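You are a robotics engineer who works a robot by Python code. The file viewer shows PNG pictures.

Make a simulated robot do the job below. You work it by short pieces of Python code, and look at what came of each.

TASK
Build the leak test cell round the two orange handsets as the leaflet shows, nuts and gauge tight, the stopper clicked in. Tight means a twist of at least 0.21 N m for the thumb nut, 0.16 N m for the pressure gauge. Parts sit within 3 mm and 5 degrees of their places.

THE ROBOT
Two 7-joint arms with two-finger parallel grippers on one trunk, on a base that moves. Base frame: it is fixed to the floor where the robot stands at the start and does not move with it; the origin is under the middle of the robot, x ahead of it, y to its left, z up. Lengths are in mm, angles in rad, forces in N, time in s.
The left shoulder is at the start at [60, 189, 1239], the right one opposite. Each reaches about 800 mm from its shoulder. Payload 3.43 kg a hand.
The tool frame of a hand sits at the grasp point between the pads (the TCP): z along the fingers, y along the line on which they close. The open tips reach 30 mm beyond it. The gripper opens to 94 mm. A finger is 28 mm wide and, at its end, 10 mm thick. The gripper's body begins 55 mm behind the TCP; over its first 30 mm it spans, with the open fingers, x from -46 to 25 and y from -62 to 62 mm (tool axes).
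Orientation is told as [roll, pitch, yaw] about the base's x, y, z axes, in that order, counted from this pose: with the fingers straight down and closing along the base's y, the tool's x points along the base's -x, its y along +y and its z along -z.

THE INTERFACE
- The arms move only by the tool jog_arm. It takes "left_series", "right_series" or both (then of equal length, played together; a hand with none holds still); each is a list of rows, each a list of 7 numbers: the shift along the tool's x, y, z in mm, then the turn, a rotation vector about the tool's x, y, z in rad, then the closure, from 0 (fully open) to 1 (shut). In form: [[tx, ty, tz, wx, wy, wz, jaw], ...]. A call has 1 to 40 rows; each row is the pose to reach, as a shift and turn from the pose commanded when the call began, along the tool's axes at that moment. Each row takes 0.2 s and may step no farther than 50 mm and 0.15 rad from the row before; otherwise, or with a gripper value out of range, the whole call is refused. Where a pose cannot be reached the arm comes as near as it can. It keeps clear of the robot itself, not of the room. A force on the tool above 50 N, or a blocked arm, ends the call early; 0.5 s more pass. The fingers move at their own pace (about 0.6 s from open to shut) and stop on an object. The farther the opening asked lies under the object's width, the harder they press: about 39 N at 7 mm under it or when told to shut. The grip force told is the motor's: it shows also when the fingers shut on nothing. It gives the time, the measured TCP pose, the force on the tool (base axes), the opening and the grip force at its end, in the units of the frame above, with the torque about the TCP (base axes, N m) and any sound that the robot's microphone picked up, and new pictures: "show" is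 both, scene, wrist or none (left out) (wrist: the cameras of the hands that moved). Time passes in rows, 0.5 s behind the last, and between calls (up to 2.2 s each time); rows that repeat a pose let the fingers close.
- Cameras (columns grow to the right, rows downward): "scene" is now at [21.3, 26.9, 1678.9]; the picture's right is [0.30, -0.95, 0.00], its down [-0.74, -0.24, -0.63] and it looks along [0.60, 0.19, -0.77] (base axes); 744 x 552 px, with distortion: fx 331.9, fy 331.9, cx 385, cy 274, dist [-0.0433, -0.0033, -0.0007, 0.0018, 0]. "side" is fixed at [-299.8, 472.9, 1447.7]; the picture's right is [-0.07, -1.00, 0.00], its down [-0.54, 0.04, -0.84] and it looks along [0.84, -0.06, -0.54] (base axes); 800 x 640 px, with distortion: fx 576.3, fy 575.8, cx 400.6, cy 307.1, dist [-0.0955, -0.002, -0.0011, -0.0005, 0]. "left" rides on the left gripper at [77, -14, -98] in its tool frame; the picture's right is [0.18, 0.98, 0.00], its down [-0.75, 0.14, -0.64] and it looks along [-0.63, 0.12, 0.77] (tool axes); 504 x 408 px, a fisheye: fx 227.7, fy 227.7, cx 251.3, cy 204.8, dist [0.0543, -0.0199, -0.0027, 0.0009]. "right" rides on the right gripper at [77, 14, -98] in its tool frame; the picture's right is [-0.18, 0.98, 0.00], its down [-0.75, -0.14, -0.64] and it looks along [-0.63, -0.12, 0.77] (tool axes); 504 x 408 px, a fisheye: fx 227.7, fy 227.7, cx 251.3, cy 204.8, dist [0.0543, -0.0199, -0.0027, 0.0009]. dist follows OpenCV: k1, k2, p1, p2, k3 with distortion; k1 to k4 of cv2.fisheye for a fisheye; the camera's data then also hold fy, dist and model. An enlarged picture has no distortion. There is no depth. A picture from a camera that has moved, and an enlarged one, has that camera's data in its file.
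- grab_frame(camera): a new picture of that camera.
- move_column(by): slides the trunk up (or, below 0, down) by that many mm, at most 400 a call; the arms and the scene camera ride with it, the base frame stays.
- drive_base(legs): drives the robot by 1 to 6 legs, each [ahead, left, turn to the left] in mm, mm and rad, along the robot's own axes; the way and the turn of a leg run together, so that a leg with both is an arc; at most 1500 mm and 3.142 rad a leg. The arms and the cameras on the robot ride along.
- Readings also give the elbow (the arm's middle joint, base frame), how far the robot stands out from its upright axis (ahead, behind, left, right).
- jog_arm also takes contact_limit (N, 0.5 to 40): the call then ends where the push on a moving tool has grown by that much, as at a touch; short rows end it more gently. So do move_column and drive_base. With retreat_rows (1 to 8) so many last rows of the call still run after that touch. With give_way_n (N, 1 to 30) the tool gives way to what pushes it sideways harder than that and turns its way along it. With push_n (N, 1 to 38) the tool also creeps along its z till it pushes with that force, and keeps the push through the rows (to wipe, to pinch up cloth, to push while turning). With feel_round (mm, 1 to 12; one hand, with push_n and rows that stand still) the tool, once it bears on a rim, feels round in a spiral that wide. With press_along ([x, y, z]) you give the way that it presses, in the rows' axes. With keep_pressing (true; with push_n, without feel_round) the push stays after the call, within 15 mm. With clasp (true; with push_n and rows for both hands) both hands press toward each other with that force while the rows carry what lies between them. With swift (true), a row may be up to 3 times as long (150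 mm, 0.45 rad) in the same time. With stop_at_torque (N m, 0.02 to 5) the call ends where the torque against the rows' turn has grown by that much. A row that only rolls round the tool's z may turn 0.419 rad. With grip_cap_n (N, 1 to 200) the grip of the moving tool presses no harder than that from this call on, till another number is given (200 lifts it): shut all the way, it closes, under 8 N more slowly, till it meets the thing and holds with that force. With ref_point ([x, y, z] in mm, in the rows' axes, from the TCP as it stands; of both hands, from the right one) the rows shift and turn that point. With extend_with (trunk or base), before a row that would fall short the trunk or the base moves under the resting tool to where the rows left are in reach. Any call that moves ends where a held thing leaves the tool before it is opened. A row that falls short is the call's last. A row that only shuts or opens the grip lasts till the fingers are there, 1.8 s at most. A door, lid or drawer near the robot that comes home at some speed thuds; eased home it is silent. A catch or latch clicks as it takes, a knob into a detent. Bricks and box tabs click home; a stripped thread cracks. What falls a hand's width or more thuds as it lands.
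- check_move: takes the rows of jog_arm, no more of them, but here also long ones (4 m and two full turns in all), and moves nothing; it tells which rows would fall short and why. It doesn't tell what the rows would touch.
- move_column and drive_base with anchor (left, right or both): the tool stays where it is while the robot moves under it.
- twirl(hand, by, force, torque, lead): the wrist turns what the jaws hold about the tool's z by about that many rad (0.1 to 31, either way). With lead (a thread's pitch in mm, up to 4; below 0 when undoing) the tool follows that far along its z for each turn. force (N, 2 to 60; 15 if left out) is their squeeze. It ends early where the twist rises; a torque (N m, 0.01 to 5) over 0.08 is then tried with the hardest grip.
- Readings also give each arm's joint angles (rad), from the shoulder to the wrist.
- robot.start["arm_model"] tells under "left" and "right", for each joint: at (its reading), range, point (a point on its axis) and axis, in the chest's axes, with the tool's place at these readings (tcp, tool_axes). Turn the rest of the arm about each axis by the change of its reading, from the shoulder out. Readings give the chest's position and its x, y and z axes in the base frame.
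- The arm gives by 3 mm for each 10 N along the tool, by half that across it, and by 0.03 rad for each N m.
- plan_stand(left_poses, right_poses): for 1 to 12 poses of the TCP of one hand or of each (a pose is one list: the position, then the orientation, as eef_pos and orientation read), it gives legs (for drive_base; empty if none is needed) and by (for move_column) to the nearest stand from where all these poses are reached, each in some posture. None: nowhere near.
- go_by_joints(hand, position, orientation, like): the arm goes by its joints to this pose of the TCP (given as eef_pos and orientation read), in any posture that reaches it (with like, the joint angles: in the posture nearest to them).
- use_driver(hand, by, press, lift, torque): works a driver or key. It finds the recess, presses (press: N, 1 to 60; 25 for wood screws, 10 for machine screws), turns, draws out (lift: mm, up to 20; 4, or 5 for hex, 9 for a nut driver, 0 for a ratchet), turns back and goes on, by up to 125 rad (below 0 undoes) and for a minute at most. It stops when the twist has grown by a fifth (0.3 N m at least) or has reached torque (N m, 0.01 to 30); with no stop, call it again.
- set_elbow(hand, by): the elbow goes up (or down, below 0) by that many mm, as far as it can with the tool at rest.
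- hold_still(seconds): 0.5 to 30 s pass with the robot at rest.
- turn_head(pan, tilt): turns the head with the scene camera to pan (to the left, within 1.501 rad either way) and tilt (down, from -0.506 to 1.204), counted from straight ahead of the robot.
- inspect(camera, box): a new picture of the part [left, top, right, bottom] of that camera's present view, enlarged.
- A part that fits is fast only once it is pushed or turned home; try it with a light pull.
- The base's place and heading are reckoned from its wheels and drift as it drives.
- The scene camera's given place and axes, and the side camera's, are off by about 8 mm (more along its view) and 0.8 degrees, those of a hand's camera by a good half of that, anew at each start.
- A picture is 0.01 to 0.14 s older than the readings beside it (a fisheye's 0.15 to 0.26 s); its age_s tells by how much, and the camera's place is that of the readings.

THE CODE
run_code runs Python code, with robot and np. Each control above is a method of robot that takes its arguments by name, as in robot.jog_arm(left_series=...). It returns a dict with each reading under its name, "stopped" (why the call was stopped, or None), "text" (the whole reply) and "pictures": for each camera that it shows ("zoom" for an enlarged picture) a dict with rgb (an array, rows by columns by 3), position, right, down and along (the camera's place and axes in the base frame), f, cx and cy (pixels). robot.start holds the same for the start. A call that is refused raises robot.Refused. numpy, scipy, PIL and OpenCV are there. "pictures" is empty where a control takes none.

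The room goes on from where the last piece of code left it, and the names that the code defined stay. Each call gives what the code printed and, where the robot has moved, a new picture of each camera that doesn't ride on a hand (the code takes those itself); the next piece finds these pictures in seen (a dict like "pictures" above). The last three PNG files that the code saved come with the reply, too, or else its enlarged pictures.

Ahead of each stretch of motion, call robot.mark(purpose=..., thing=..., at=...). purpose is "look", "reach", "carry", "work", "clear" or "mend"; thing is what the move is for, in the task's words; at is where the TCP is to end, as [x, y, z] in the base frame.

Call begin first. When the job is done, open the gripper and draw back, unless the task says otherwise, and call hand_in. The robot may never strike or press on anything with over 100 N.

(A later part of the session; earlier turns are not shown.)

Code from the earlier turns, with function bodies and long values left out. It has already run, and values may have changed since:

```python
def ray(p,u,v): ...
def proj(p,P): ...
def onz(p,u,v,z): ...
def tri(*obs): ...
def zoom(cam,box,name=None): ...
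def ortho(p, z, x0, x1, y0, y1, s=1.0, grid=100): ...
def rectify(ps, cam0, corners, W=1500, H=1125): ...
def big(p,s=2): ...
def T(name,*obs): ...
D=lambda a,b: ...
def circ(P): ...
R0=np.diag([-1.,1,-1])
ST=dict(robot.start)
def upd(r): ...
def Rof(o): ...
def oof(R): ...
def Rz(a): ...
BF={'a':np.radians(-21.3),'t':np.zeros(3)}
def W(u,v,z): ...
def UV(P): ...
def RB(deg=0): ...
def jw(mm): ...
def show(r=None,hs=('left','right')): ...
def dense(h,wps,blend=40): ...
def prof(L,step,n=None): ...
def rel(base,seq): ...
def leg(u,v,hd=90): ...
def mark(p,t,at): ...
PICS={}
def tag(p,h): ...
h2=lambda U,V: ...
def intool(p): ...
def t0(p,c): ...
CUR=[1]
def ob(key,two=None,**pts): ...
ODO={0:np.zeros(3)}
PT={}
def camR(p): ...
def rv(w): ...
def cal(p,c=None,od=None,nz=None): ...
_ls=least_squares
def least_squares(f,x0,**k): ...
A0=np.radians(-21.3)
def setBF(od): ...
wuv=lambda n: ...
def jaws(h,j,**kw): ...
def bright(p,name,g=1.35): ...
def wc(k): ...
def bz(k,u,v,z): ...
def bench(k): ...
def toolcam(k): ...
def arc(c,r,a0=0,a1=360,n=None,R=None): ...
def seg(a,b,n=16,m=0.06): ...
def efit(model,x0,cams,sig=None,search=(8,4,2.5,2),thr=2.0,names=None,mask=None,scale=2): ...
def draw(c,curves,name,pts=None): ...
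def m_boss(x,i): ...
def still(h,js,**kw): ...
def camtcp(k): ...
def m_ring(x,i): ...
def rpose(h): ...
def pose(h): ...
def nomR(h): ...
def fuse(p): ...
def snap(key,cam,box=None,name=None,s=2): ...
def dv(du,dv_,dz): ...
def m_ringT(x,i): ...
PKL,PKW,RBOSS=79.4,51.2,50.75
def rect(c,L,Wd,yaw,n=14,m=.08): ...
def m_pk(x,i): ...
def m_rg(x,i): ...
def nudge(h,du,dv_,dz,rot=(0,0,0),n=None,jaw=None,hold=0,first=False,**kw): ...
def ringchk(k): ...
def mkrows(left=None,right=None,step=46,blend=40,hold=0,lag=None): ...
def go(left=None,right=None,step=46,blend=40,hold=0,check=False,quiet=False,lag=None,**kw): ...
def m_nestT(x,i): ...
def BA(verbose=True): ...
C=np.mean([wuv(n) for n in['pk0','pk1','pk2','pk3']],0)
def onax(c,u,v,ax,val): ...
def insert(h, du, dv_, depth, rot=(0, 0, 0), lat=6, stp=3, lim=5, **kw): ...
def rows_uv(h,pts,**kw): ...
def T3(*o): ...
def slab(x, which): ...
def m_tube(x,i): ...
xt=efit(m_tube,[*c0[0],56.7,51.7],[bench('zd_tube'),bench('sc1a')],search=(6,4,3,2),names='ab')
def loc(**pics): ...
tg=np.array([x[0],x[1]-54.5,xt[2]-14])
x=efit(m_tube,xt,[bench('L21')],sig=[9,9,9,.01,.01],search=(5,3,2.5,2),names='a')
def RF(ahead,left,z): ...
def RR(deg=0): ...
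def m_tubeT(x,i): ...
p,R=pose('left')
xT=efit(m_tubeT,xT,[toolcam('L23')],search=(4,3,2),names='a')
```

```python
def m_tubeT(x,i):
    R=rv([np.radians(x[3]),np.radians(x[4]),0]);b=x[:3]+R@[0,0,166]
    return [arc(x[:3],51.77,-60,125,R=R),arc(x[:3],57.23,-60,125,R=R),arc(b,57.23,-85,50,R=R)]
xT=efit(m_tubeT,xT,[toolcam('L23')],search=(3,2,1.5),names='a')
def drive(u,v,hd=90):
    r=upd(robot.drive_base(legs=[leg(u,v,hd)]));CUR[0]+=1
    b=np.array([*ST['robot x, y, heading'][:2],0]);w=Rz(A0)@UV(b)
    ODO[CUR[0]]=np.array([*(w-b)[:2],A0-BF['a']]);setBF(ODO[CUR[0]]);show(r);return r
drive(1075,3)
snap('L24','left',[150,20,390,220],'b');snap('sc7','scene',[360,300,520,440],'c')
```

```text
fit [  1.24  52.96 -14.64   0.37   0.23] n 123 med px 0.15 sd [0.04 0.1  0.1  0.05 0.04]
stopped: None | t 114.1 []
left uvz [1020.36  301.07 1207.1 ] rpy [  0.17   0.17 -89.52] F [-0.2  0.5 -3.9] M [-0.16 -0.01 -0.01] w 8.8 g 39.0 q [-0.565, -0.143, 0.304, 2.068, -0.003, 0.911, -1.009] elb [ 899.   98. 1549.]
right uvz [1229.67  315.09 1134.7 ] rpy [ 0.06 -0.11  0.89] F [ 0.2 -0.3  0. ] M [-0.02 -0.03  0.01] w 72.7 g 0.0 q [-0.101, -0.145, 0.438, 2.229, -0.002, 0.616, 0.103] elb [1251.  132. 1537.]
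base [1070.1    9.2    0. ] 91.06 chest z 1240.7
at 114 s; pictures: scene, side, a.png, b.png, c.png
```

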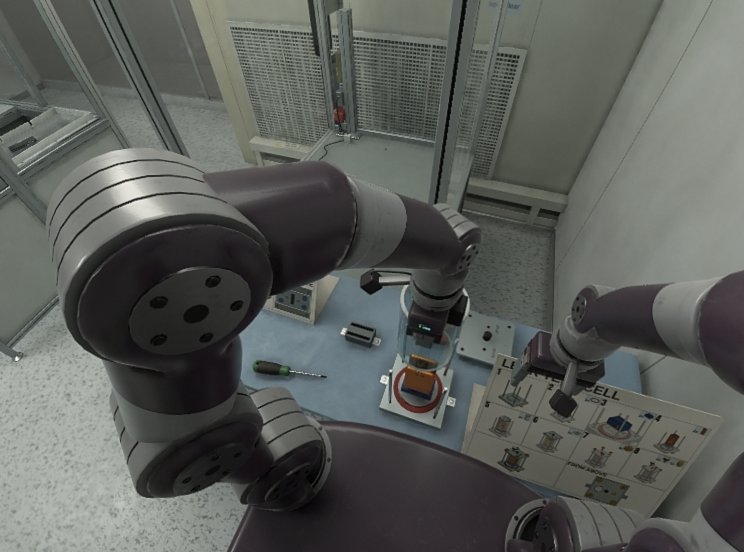

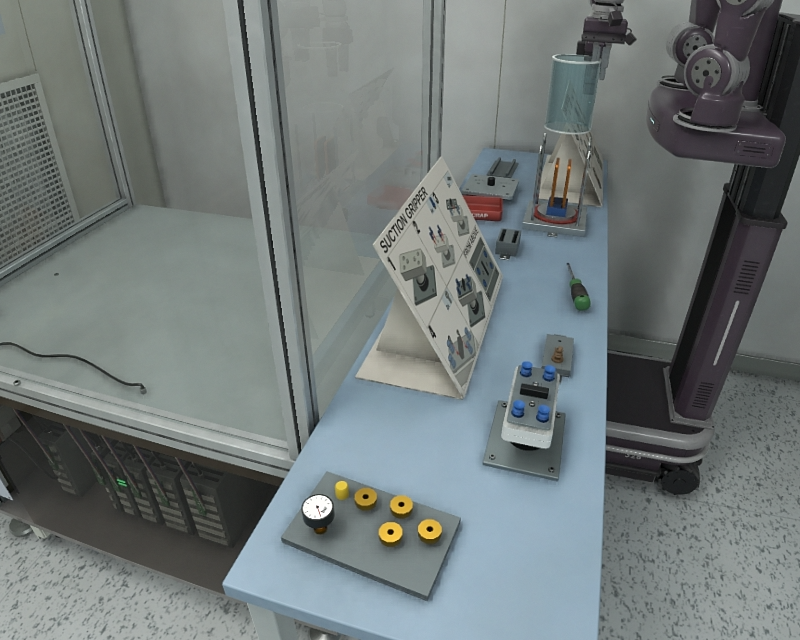

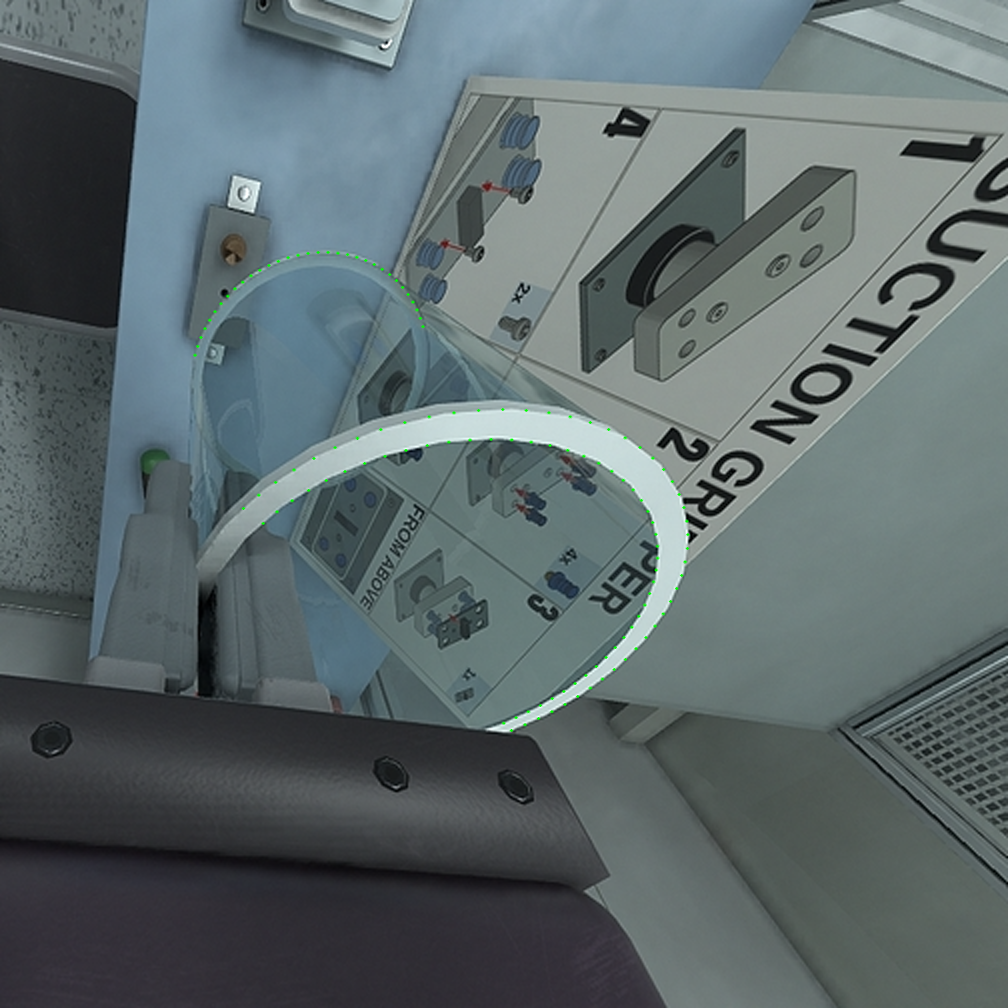

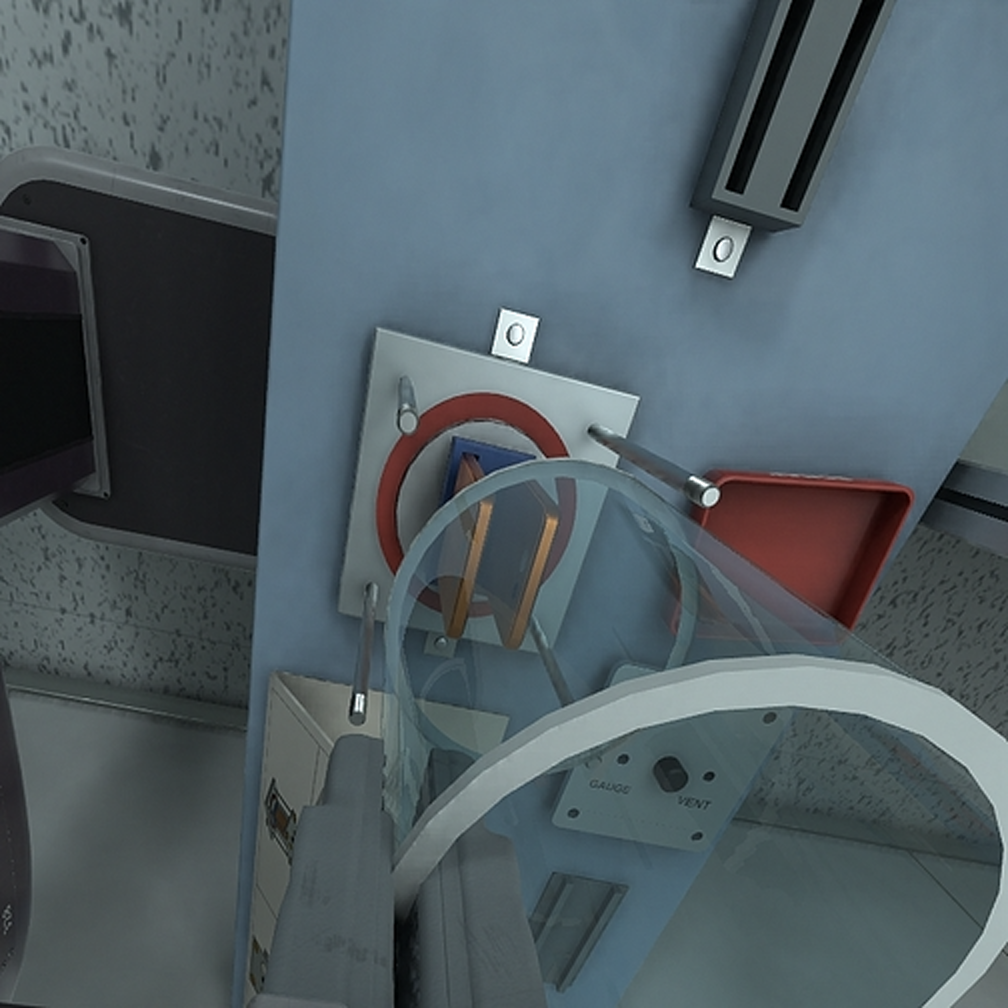

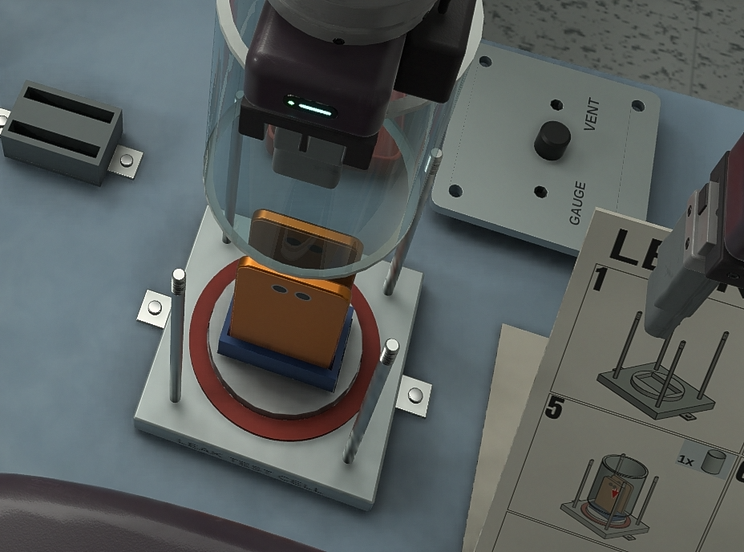

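```python
loc(L24=dict(rFR=(407,423),rFL=(709,496),rBR=(358,719),tab=(515,334),lh2=(573,813),lh1=(697,836),lh0=(769,718),lg=(623,759),lv=(709,776)),
    sc7=dict(rFR=(178.5,274),rBR=(392,345),rBL=(437,153),tab=(154,307),lh0=(485,61),lh1=(638,106),lh3=(455,191),lg=(541,192),lv=(556.5,104.5)))
show(hs=['left'])
Rin=rv([np.radians(xT[3]),np.radians(xT[4]),0]);bot=xT[:3]+Rin@[0,0,166]
Rt=RB(-90)@Rin.T
tg=W(C[0],C[1],841)-Rt@bot;print(UV(tg))
assert np.linalg.norm((tg-pose('left')[0])[:2])<25
r=go(left=[(tg+[0,0,190],Rt),(tg,)],blend=12,step=30,hold=1)
snap('L25','left',[190,90,380,250],'a');snap('sd21','side',[516,176,596,240],'b');snap('sc8','scene',[378,360,458,430],'c')
```

```text
odo [19.072 -4.14   0.001] res [ 0.3 -1.1  0.3 -1.  -0.7 -0.9 -0.2  0.5  0.1 -0.1  0.1 -0.3  0.3 -0.8 -0.  -0.4 -0.  -0.3  1.3  0.3  1.1  0.1  0.3  0.   1.4  0.1  0.5  0.2  0.3 -0.2  0.7
 -0.   0.2 -0.1  0.4  0.2]
left uvz [1030.39  299.53 1206.4 ] rpy [  0.2    0.19 -89.52] F [-0.2  0.5 -3.9] M [-0.16 -0.01 -0.01] w 8.8 g 39.0 q [-0.565, -0.143, 0.304, 2.068, -0.003, 0.911, -1.009] elb [ 908.   96. 1549.]
base [1079.     7.5    0. ] 91.0 chest z 1240.7
[1034.056  297.022  992.021]
stopped: None | t 117.0 [("left joints allow a turn about the tool's z of", [1.92, -4.014])]
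left uvz [1032.45  297.88  991.8 ] rpy [  0.4   -0.29 -89.98] F [ 0.4  0.7 -3.6] M [-0.22  0.01  0.02] w 8.8 g 39.2 q [-0.576, 0.304, 0.646, 2.046, -0.009, 0.138, -1.002] elb [ 990.  232. 1462.]
base [1079.     7.5    0. ] 91.12 chest z 1242.7
at 117 s; pictures: scene, side, a.png, b.png, c.png
```

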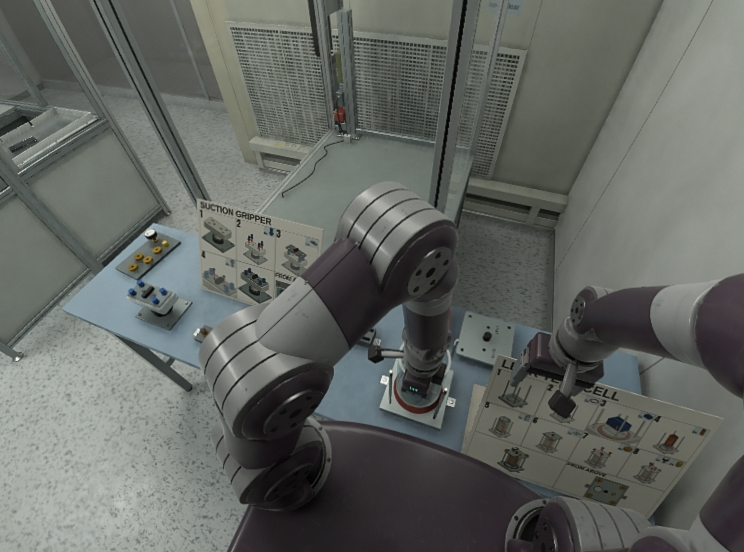

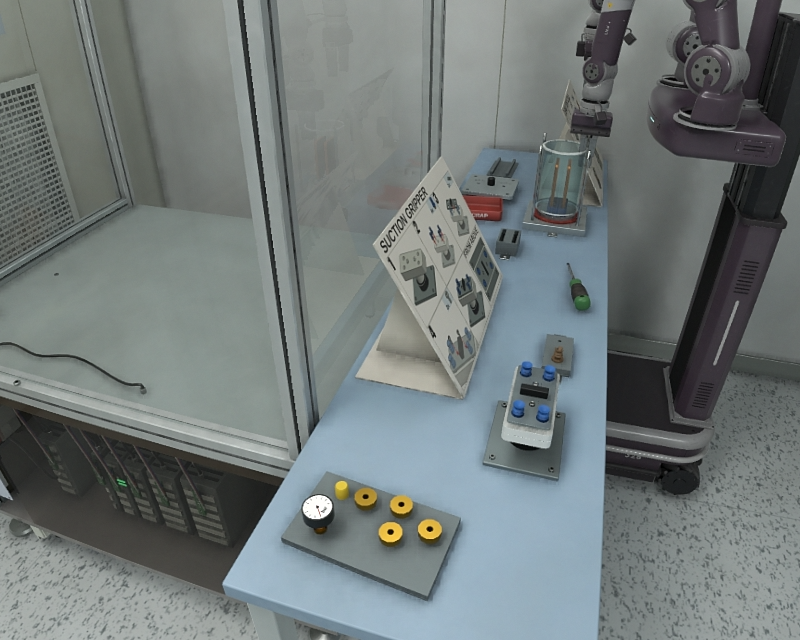

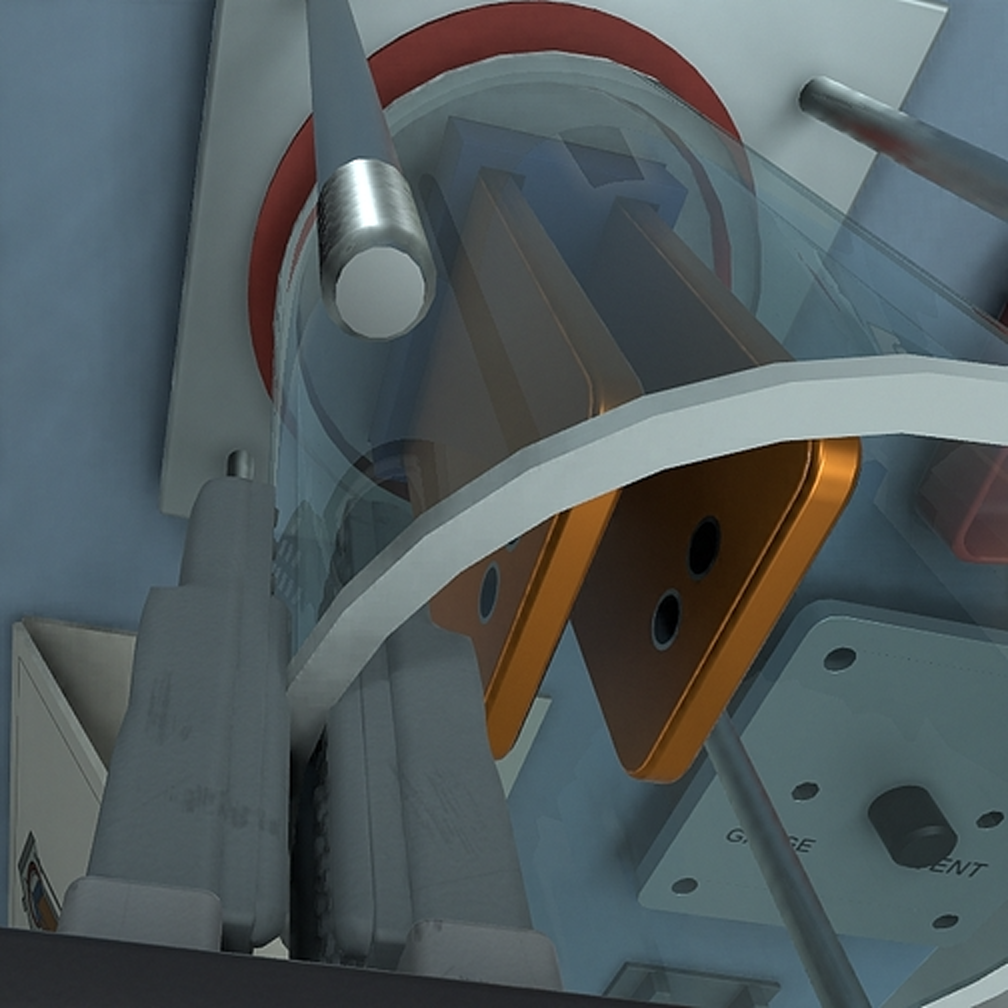

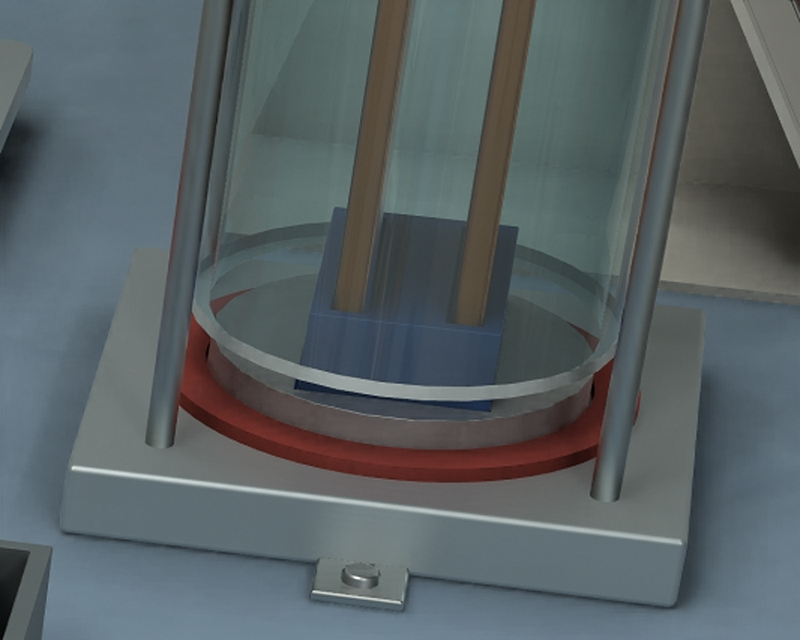

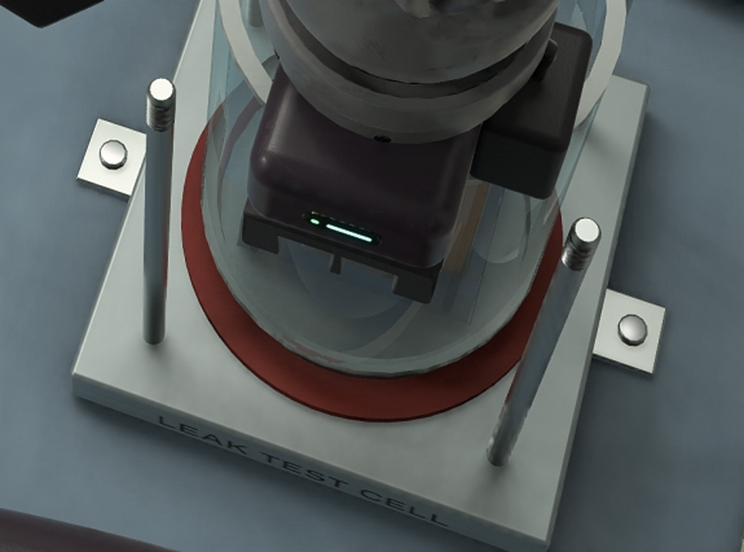

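```python
fx=lambda z:[9,9,.001]
b=efit(lambda x,i:[arc(x,RBOSS,0,356)],[C[0],C[1],832],[bench('sc3')],sig=[9,9,.001],search=(6,3,2))
g=efit(lambda x,i:[arc(x,63.8,-30,210)],[b[0],b[1],824],[bench('sc3')],sig=[9,9,.001],search=(4,3,2));goff=(g-b)[:2];print('gasket off',goff)
g1=efit(lambda x,i:[arc(x,63.8,165,345)],[C[0],C[1],824],[bench('sc8')],sig=[9,9,.001],search=(6,3,2))
t1=efit(lambda x,i:[arc(x,57.23,175,350)],[g1[0],g1[1],840.5],[bench('sc8')],sig=[9,9,.001],search=(6,3,2),names='c');print('scene',(t1-g1)[:2]+goff)
g2=efit(lambda x,i:[arc(x,63.8,130,215),arc(x,63.8,237,290)],[C[0],C[1],824],[bench('L25')],sig=[9,9,.001],search=(5,3,2))
t2=efit(lambda x,i:[arc(x,57.23,130,215),arc(x,57.23,242,280)],[g2[0],g2[1],840.5],[bench('L25')],sig=[9,9,.001],search=(4,3,2),names='a');print('hand',(t2-g2)[:2]+goff)
b3=efit(lambda x,i:[arc(x,RBOSS,0,356)],[C[0],C[1],832],[bench('zd_base')],sig=[.001,9,9],search=(4,3,2))
t3=efit(lambda x,i:[arc(x,57.23,110,260),arc(x,51.77,110,260)],[b3[0]+(t2-g2)[0]+goff[0],b3[1],840.5],[bench('sd21')],sig=[.001,9,9],search=(5,3,2),names='b');print('side',t3-b3)
```

```text
fit [1032.9   350.06  832.  ] n 86 med px 0.33 sd [0.04 0.04 0.  ]
fit [1032.86  350.24  824.  ] n 56 med px 0.07 sd [0.04 0.05 0.  ]
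gasket off [-0.036  0.184]
fit [1031.5   348.26  824.  ] n 41 med px 0.12 sd [0.04 0.04 0.  ]
fit [1030.54  350.55  840.5 ] n 40 med px 0.29 sd [0.05 0.04 0.  ]
scene [-1.002  2.477]
fit [1030.03  349.78  824.  ] n 29 med px 0.28 sd [0.06 0.07 0.  ]
fit [1030.3   350.51  840.5 ] n 29 med px 0.18 sd [0.05 0.07 0.  ]
hand [0.236 0.916]
fit [1032.75  350.11  832.  ] n 89 med px 0.4 sd [0.   0.03 0.03]
fit [1032.99  350.92  840.48] n 52 med px 0.23 sd [0.   0.05 0.03]
side [0.236 0.812 8.476]
at 117 s; pictures: c.png, a.png, b.png
```

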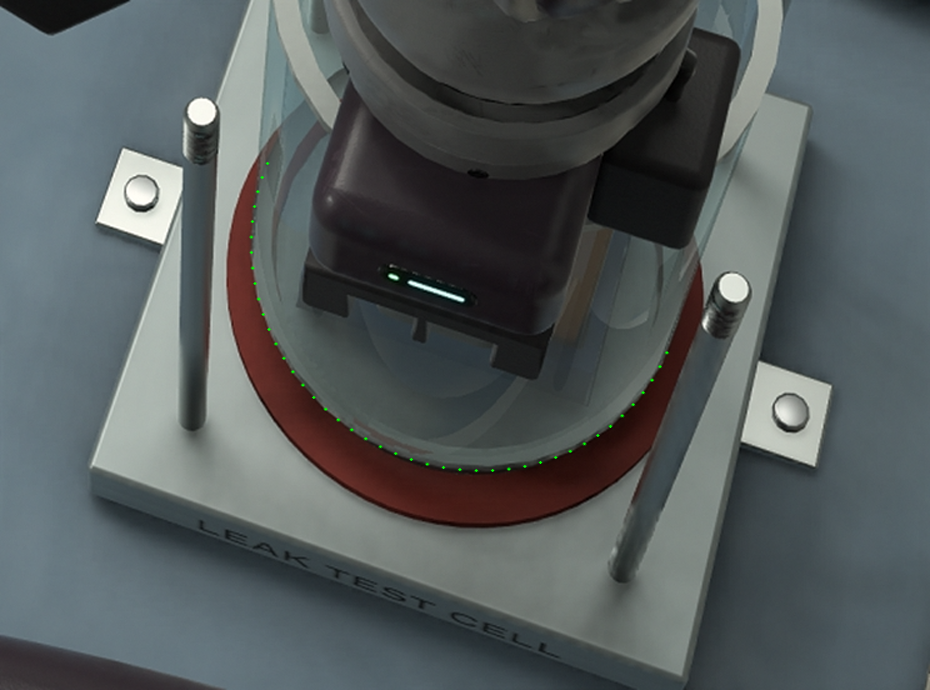

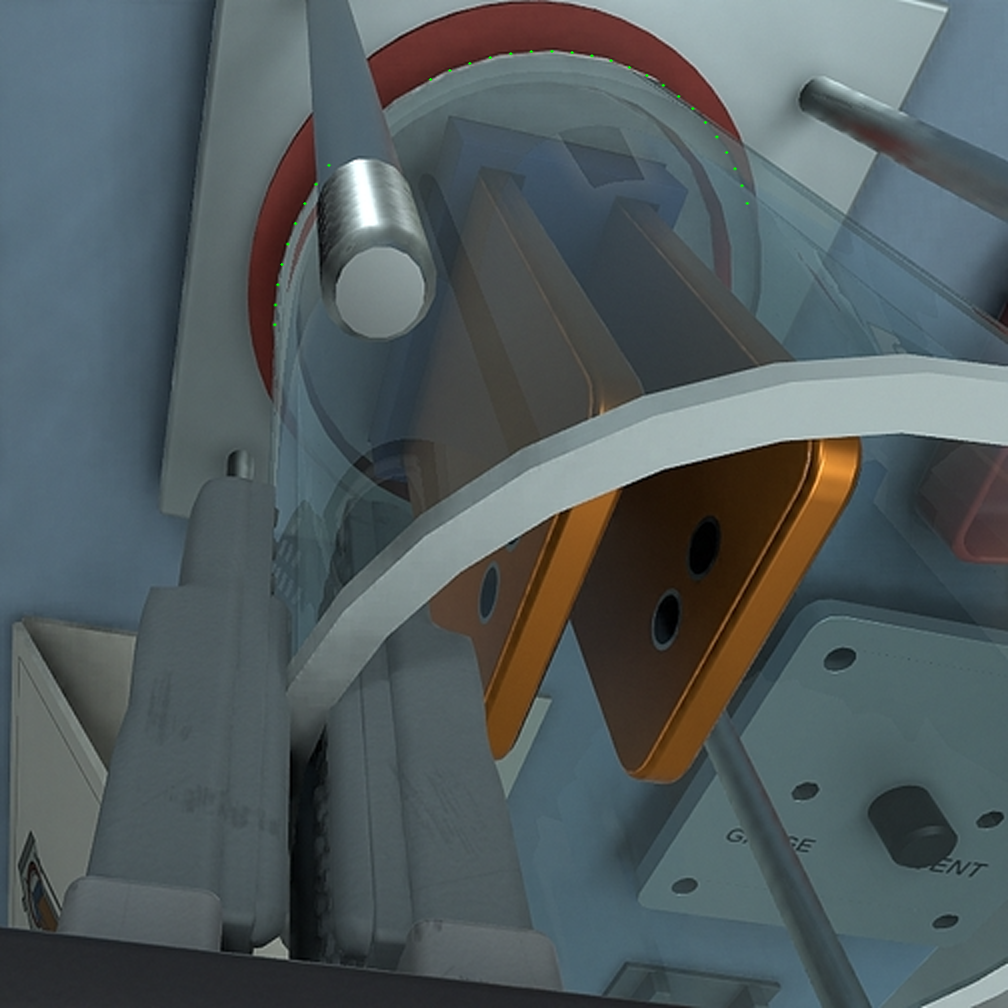

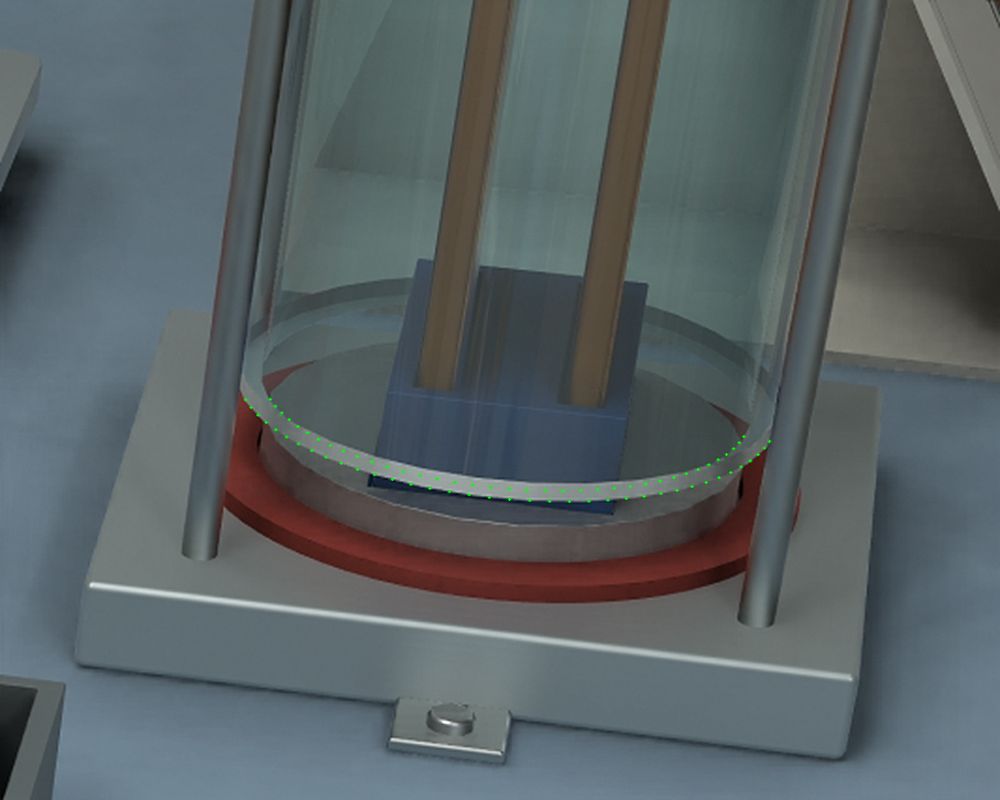

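```python
r=insert('left',0,-0.75,20,lat=4,stp=2,lim=6)
snap('sd22','side',[516,176,596,240],'b');snap('L26','left',[190,90,380,250],'a')
t3=efit(lambda x,i:[arc(x,57.23,110,260),arc(x,51.77,110,260)],[b3[0],b3[1],ST['left_eef_pos'][2]-151.3],[bench('sd22')],sig=[.001,9,9],search=(5,3,2));print('side',t3-b3)
```

```text
stopped: stopped in row 10 (left hand): the force on the tool changed by as much as was asked; the commanded pose now lies on the row's line, as far along as the tool got | t 119.6 [("left joints allow a turn about the tool's z of", [4.712, -6.283]), ('stopped in row 10 (left hand)', "the force on the tool changed by as much as was asked; the commanded pose now lies on the row's line, as far along as the tool got")]
left uvz [1033.42  296.22  975.3 ] rpy [  0.52  -0.29 -90.1 ] F [ 0.8 -0.1 -3.3] M [-0.18 -0.02  0.02] w 8.8 g 38.9 q [-0.581, 0.349, 0.672, 2.023, -0.019, 0.087, -0.988] elb [ 998.  242. 1447.]
base [1079.     7.6    0. ] 91.0 chest z 1242.7
fit [1032.75  349.45  824.12] n 48 med px 0.19 sd [0.   0.05 0.03]
side [-0.    -0.662 -7.886]
at 120 s; pictures: scene, side, b.png, a.png
```

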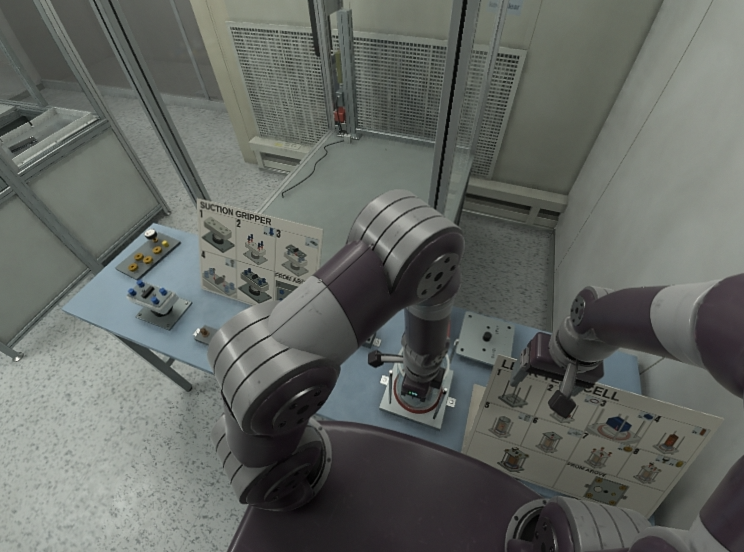

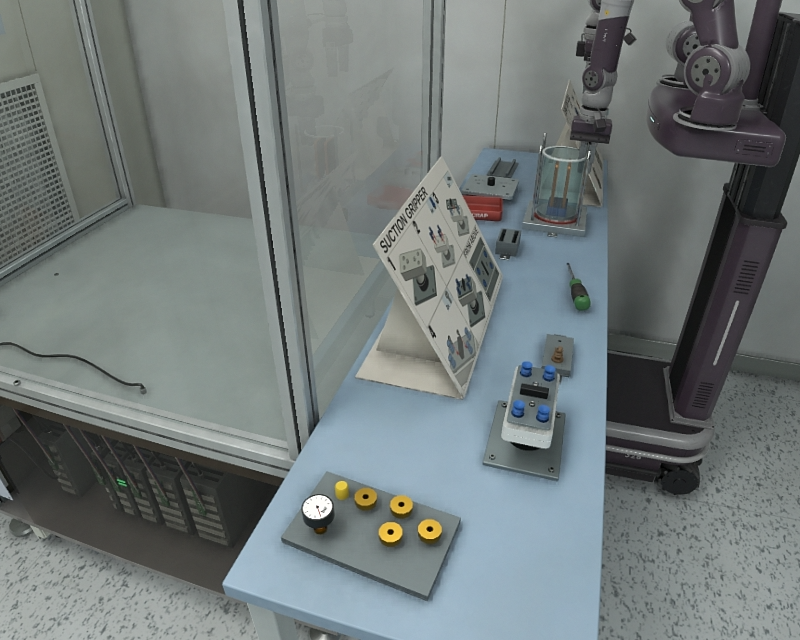

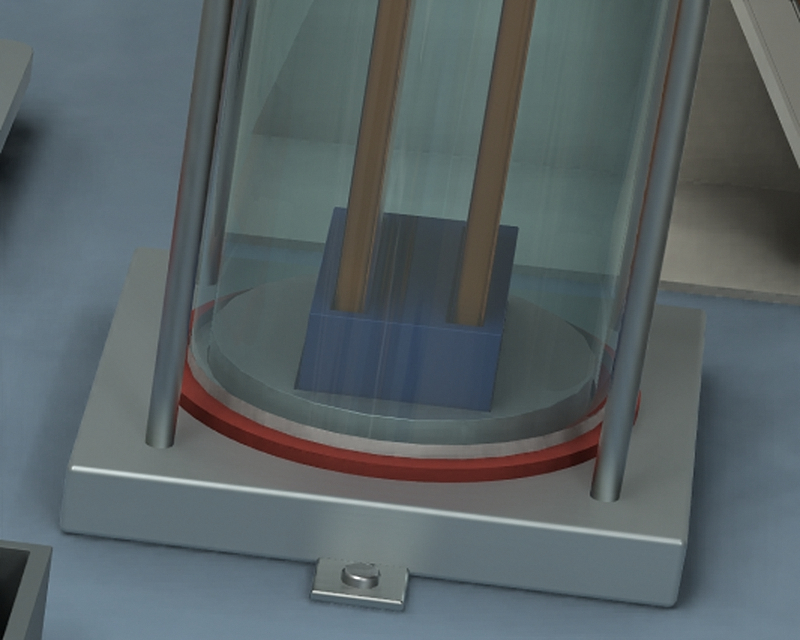

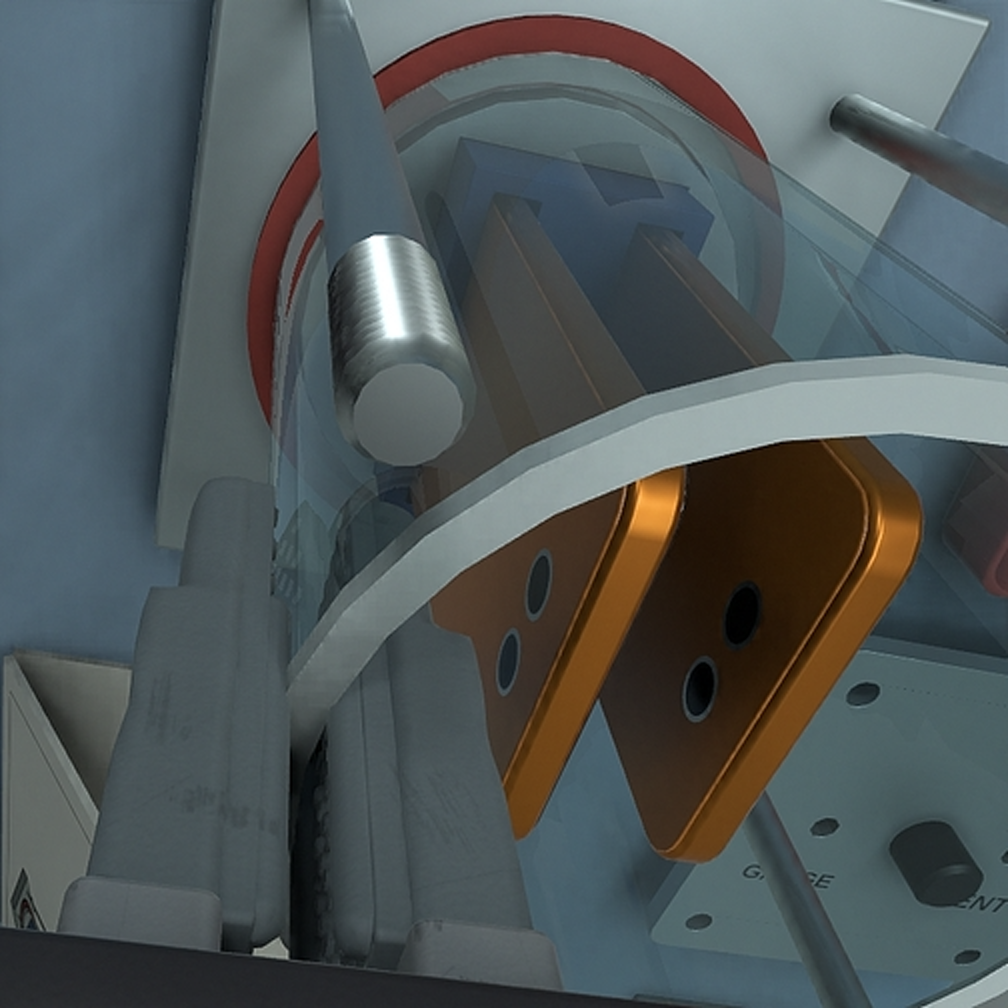

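```python
LC=np.mean([wuv(n) for n in('lh0','lh1','lh2','lh3')],0);print(LC,[wuv(n).round(1) for n in('lh0','lh1','lh2','lh3','nut1','nut2','nut3','nut4','gauge','stop','ta')])
go(right=[(W(LC[0],LC[1],1135),RB(45),jw(50)),(W(LC[0],LC[1],857),)],check=True)
mark('clear','clear tube',W(840,420,1080))
jaws('left',jw(20))
r=go(left=[(W(1033.3,296.4,1090),),(W(840,420,1080),RB(0),jw(46))],blend=25)
assert r['stopped'] is None
mark('reach','lid',W(LC[0],LC[1],859))
r=go(right=[(W(LC[0],LC[1],1135),RB(45),jw(50)),(W(LC[0],LC[1],905),)],hold=1)
snap('R11','right',[110,30,400,280],'a');snap('sd23','side',[450,60,630,230],'b')
```

```text
[1179.8    550.762  826.236] [array([1122.7,  609.8,  826.2]), array([1238.6,  607.8,  826.3]), array([1237. ,  491.8,  826.2]), array([1120.9,  493.7,  826.2]), array([-12.4, 429.8, 827.1]), array([-30.7, 475.6, 827.1]), array([ 13.6, 474.9, 827.1]), array([ 11.9, 523.7, 827.2]), array([-42.6, 566.3, 856.4]), array([ 17. , 559.3, 831. ]), array([-92.2, 411.1, 811.5])]
14 rows; every row is in reach
stopped: None | t 120.3 [('left_mean force', [0.2, -0.03, -1.03]), ('right_mean force', [-0.05, 0.16, 0.15]), ("left joints allow a turn about the tool's z of", [4.712, -6.283])]
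left uvz [1032.66  297.32  975.  ] rpy [  0.52  -0.29 -89.98] F [ 0.8  0.9 -0.1] M [-0.01 -0.01 -0.02] w 19.6 g 0.0 q [-0.576, 0.353, 0.672, 2.018, -0.016, 0.091, -0.995] elb [ 997.  242. 1446.]
base [1079.     7.6    0. ] 91.12 chest z 1242.8
stopped: None | t 124.7 [("left joints allow a turn about the tool's z of", [2.793, -3.142])]
left uvz [ 841.84  417.33 1078.5 ] rpy [-0.06  0.29 -0.09] F [ 0.   0.  -0.5] M [-0.01  0.02 -0.02] w 46.5 g 0.0 q [0.117, 0.307, 0.408, 1.845, 0.002, 0.585, -0.133] elb [ 866.  242. 1493.]
base [1079.     7.6    0. ] 91.12 chest z 1242.9
stopped: None | t 127.7 [("right joints allow a turn about the tool's z of", [3.491, -2.269])]
right uvz [1177.68  550.29  907.1 ] rpy [ 0.    0.   45.12] F [0.1 0.5 0.1] M [-0.01  0.04 -0.02] w 49.8 g 0.0 q [-0.166, 1.052, 0.377, 1.103, 0.0, 0.611, -0.606] elb [1210.  368. 1312.]
base [1079.     7.6    0. ] 91.12 chest z 1247.0
at 128 s; pictures: scene, side, a.png, b.png
```

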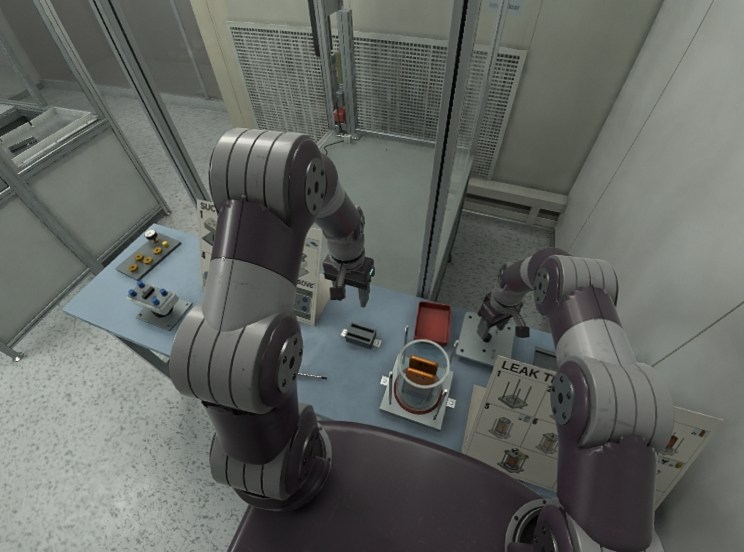

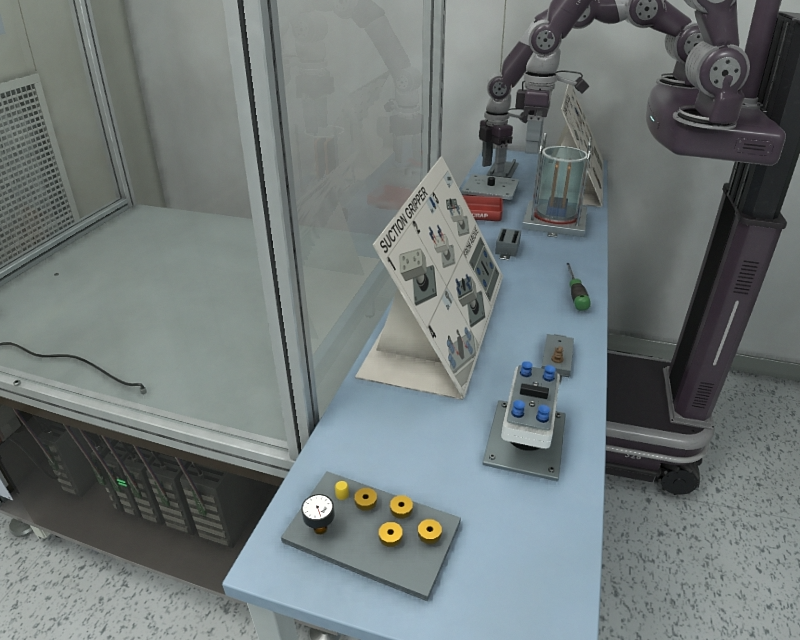

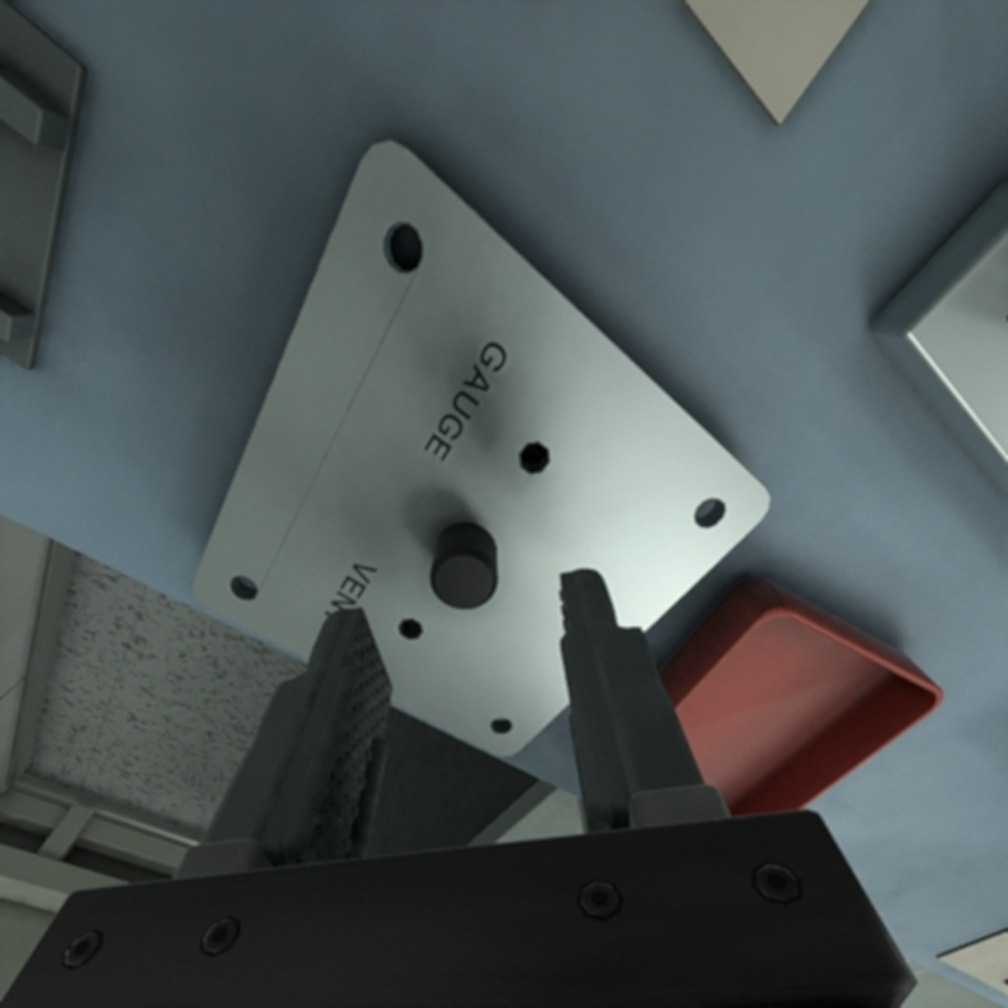

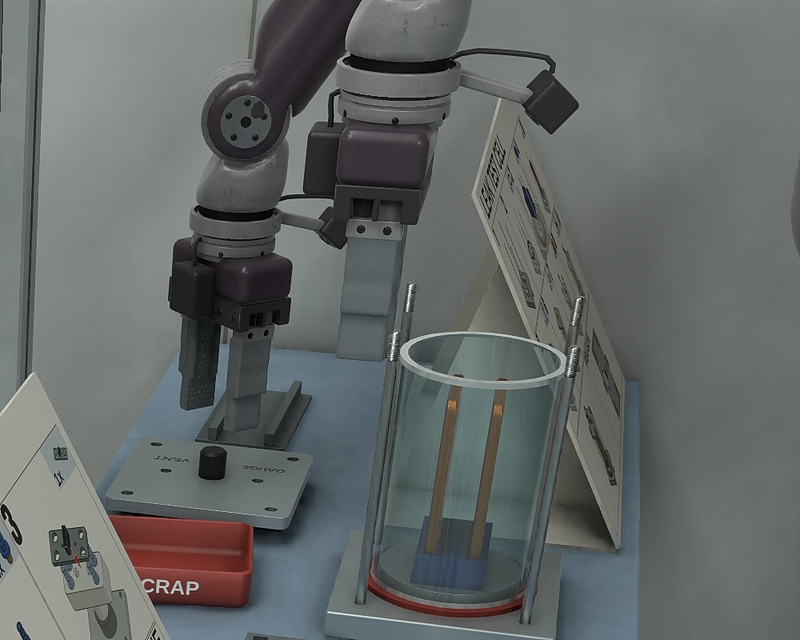

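```python
# lid frame as it will sit on the cell: x along u, gauge at -x
LID=dict(a=(-58,-58,0),b=(58,-58,0),c=(58,58,0),d=(-58,58,0),g=(-38,0,0),v=(38,0,0))
def pnp(cam,M,d,x0,tilt=1e-4,zs=100):
    hand=cam['cam'] in('left','right');q=np.array([h2(*v) if hand else v for v in d.values()]);P=np.array([M[n] for n in d],float)
    Rm=lambda x: rv(np.radians([x[4],x[5],0]))@Rz(np.radians(x[3]))
    s=_ls(lambda x:np.r_[(proj(cam,x[:3]+P@Rm(x).T)-q).ravel()/.4,x[4:]/tilt,(x[2]-x0[2])/zs],np.r_[x0,0,0],method='lm')
    print('pnp',s.x.round(2),'res',(s.fun[:-3]*.4).round(1));return s.x
x=pnp(bench('R11'),LID,dict(a=(403,247),b=(243,588),c=(501,725),d=(710,513),g=(535,458),v=(411,629)),[*LC,90])
t=UV(pose('right')[0]);print(t,x[:3]-t)
r=go(right=[(W(x[0],x[1],885),),(W(x[0],x[1],x[2]+33),None,jw(34))],step=20,hold=1)
snap('R12','right',[110,30,400,280],'a')
print((proj(bench('R12'),x[:3]+np.array(list(LID.values()))@Rz(np.radians(x[3])).T)*2+.5).round(0))
```

```text
pnp [1179.53  551.45  825.46   89.03    0.     -0.  ] res [ 0.   0.   0.3 -0.1  0.1  0.3  0.2  0.1 -0.3 -0.2 -0.4 -0.1]
[1177.106  550.072  907.111] [  2.42    1.375 -81.652]
stopped: None | t 129.1 [("right joints allow a turn about the tool's z of", [3.491, -2.269])]
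right uvz [1181.8   550.18  856.5 ] rpy [ 0.11  0.   45.06] F [0.1 0.6 0.5] M [-0.02  0.    0.  ] w 33.5 g 0.2 q [-0.157, 1.232, 0.286, 1.058, 0.002, 0.565, -0.614] elb [1210.  376. 1274.]
base [1079.     7.6    0. ] 91.12 chest z 1246.9
[[389. 263.]
 [199. 677.]
 [513. 820.]
 [781. 593.]
 [561. 529.]
 [404. 721.]]
at 129 s; pictures: scene, side, a.png
```

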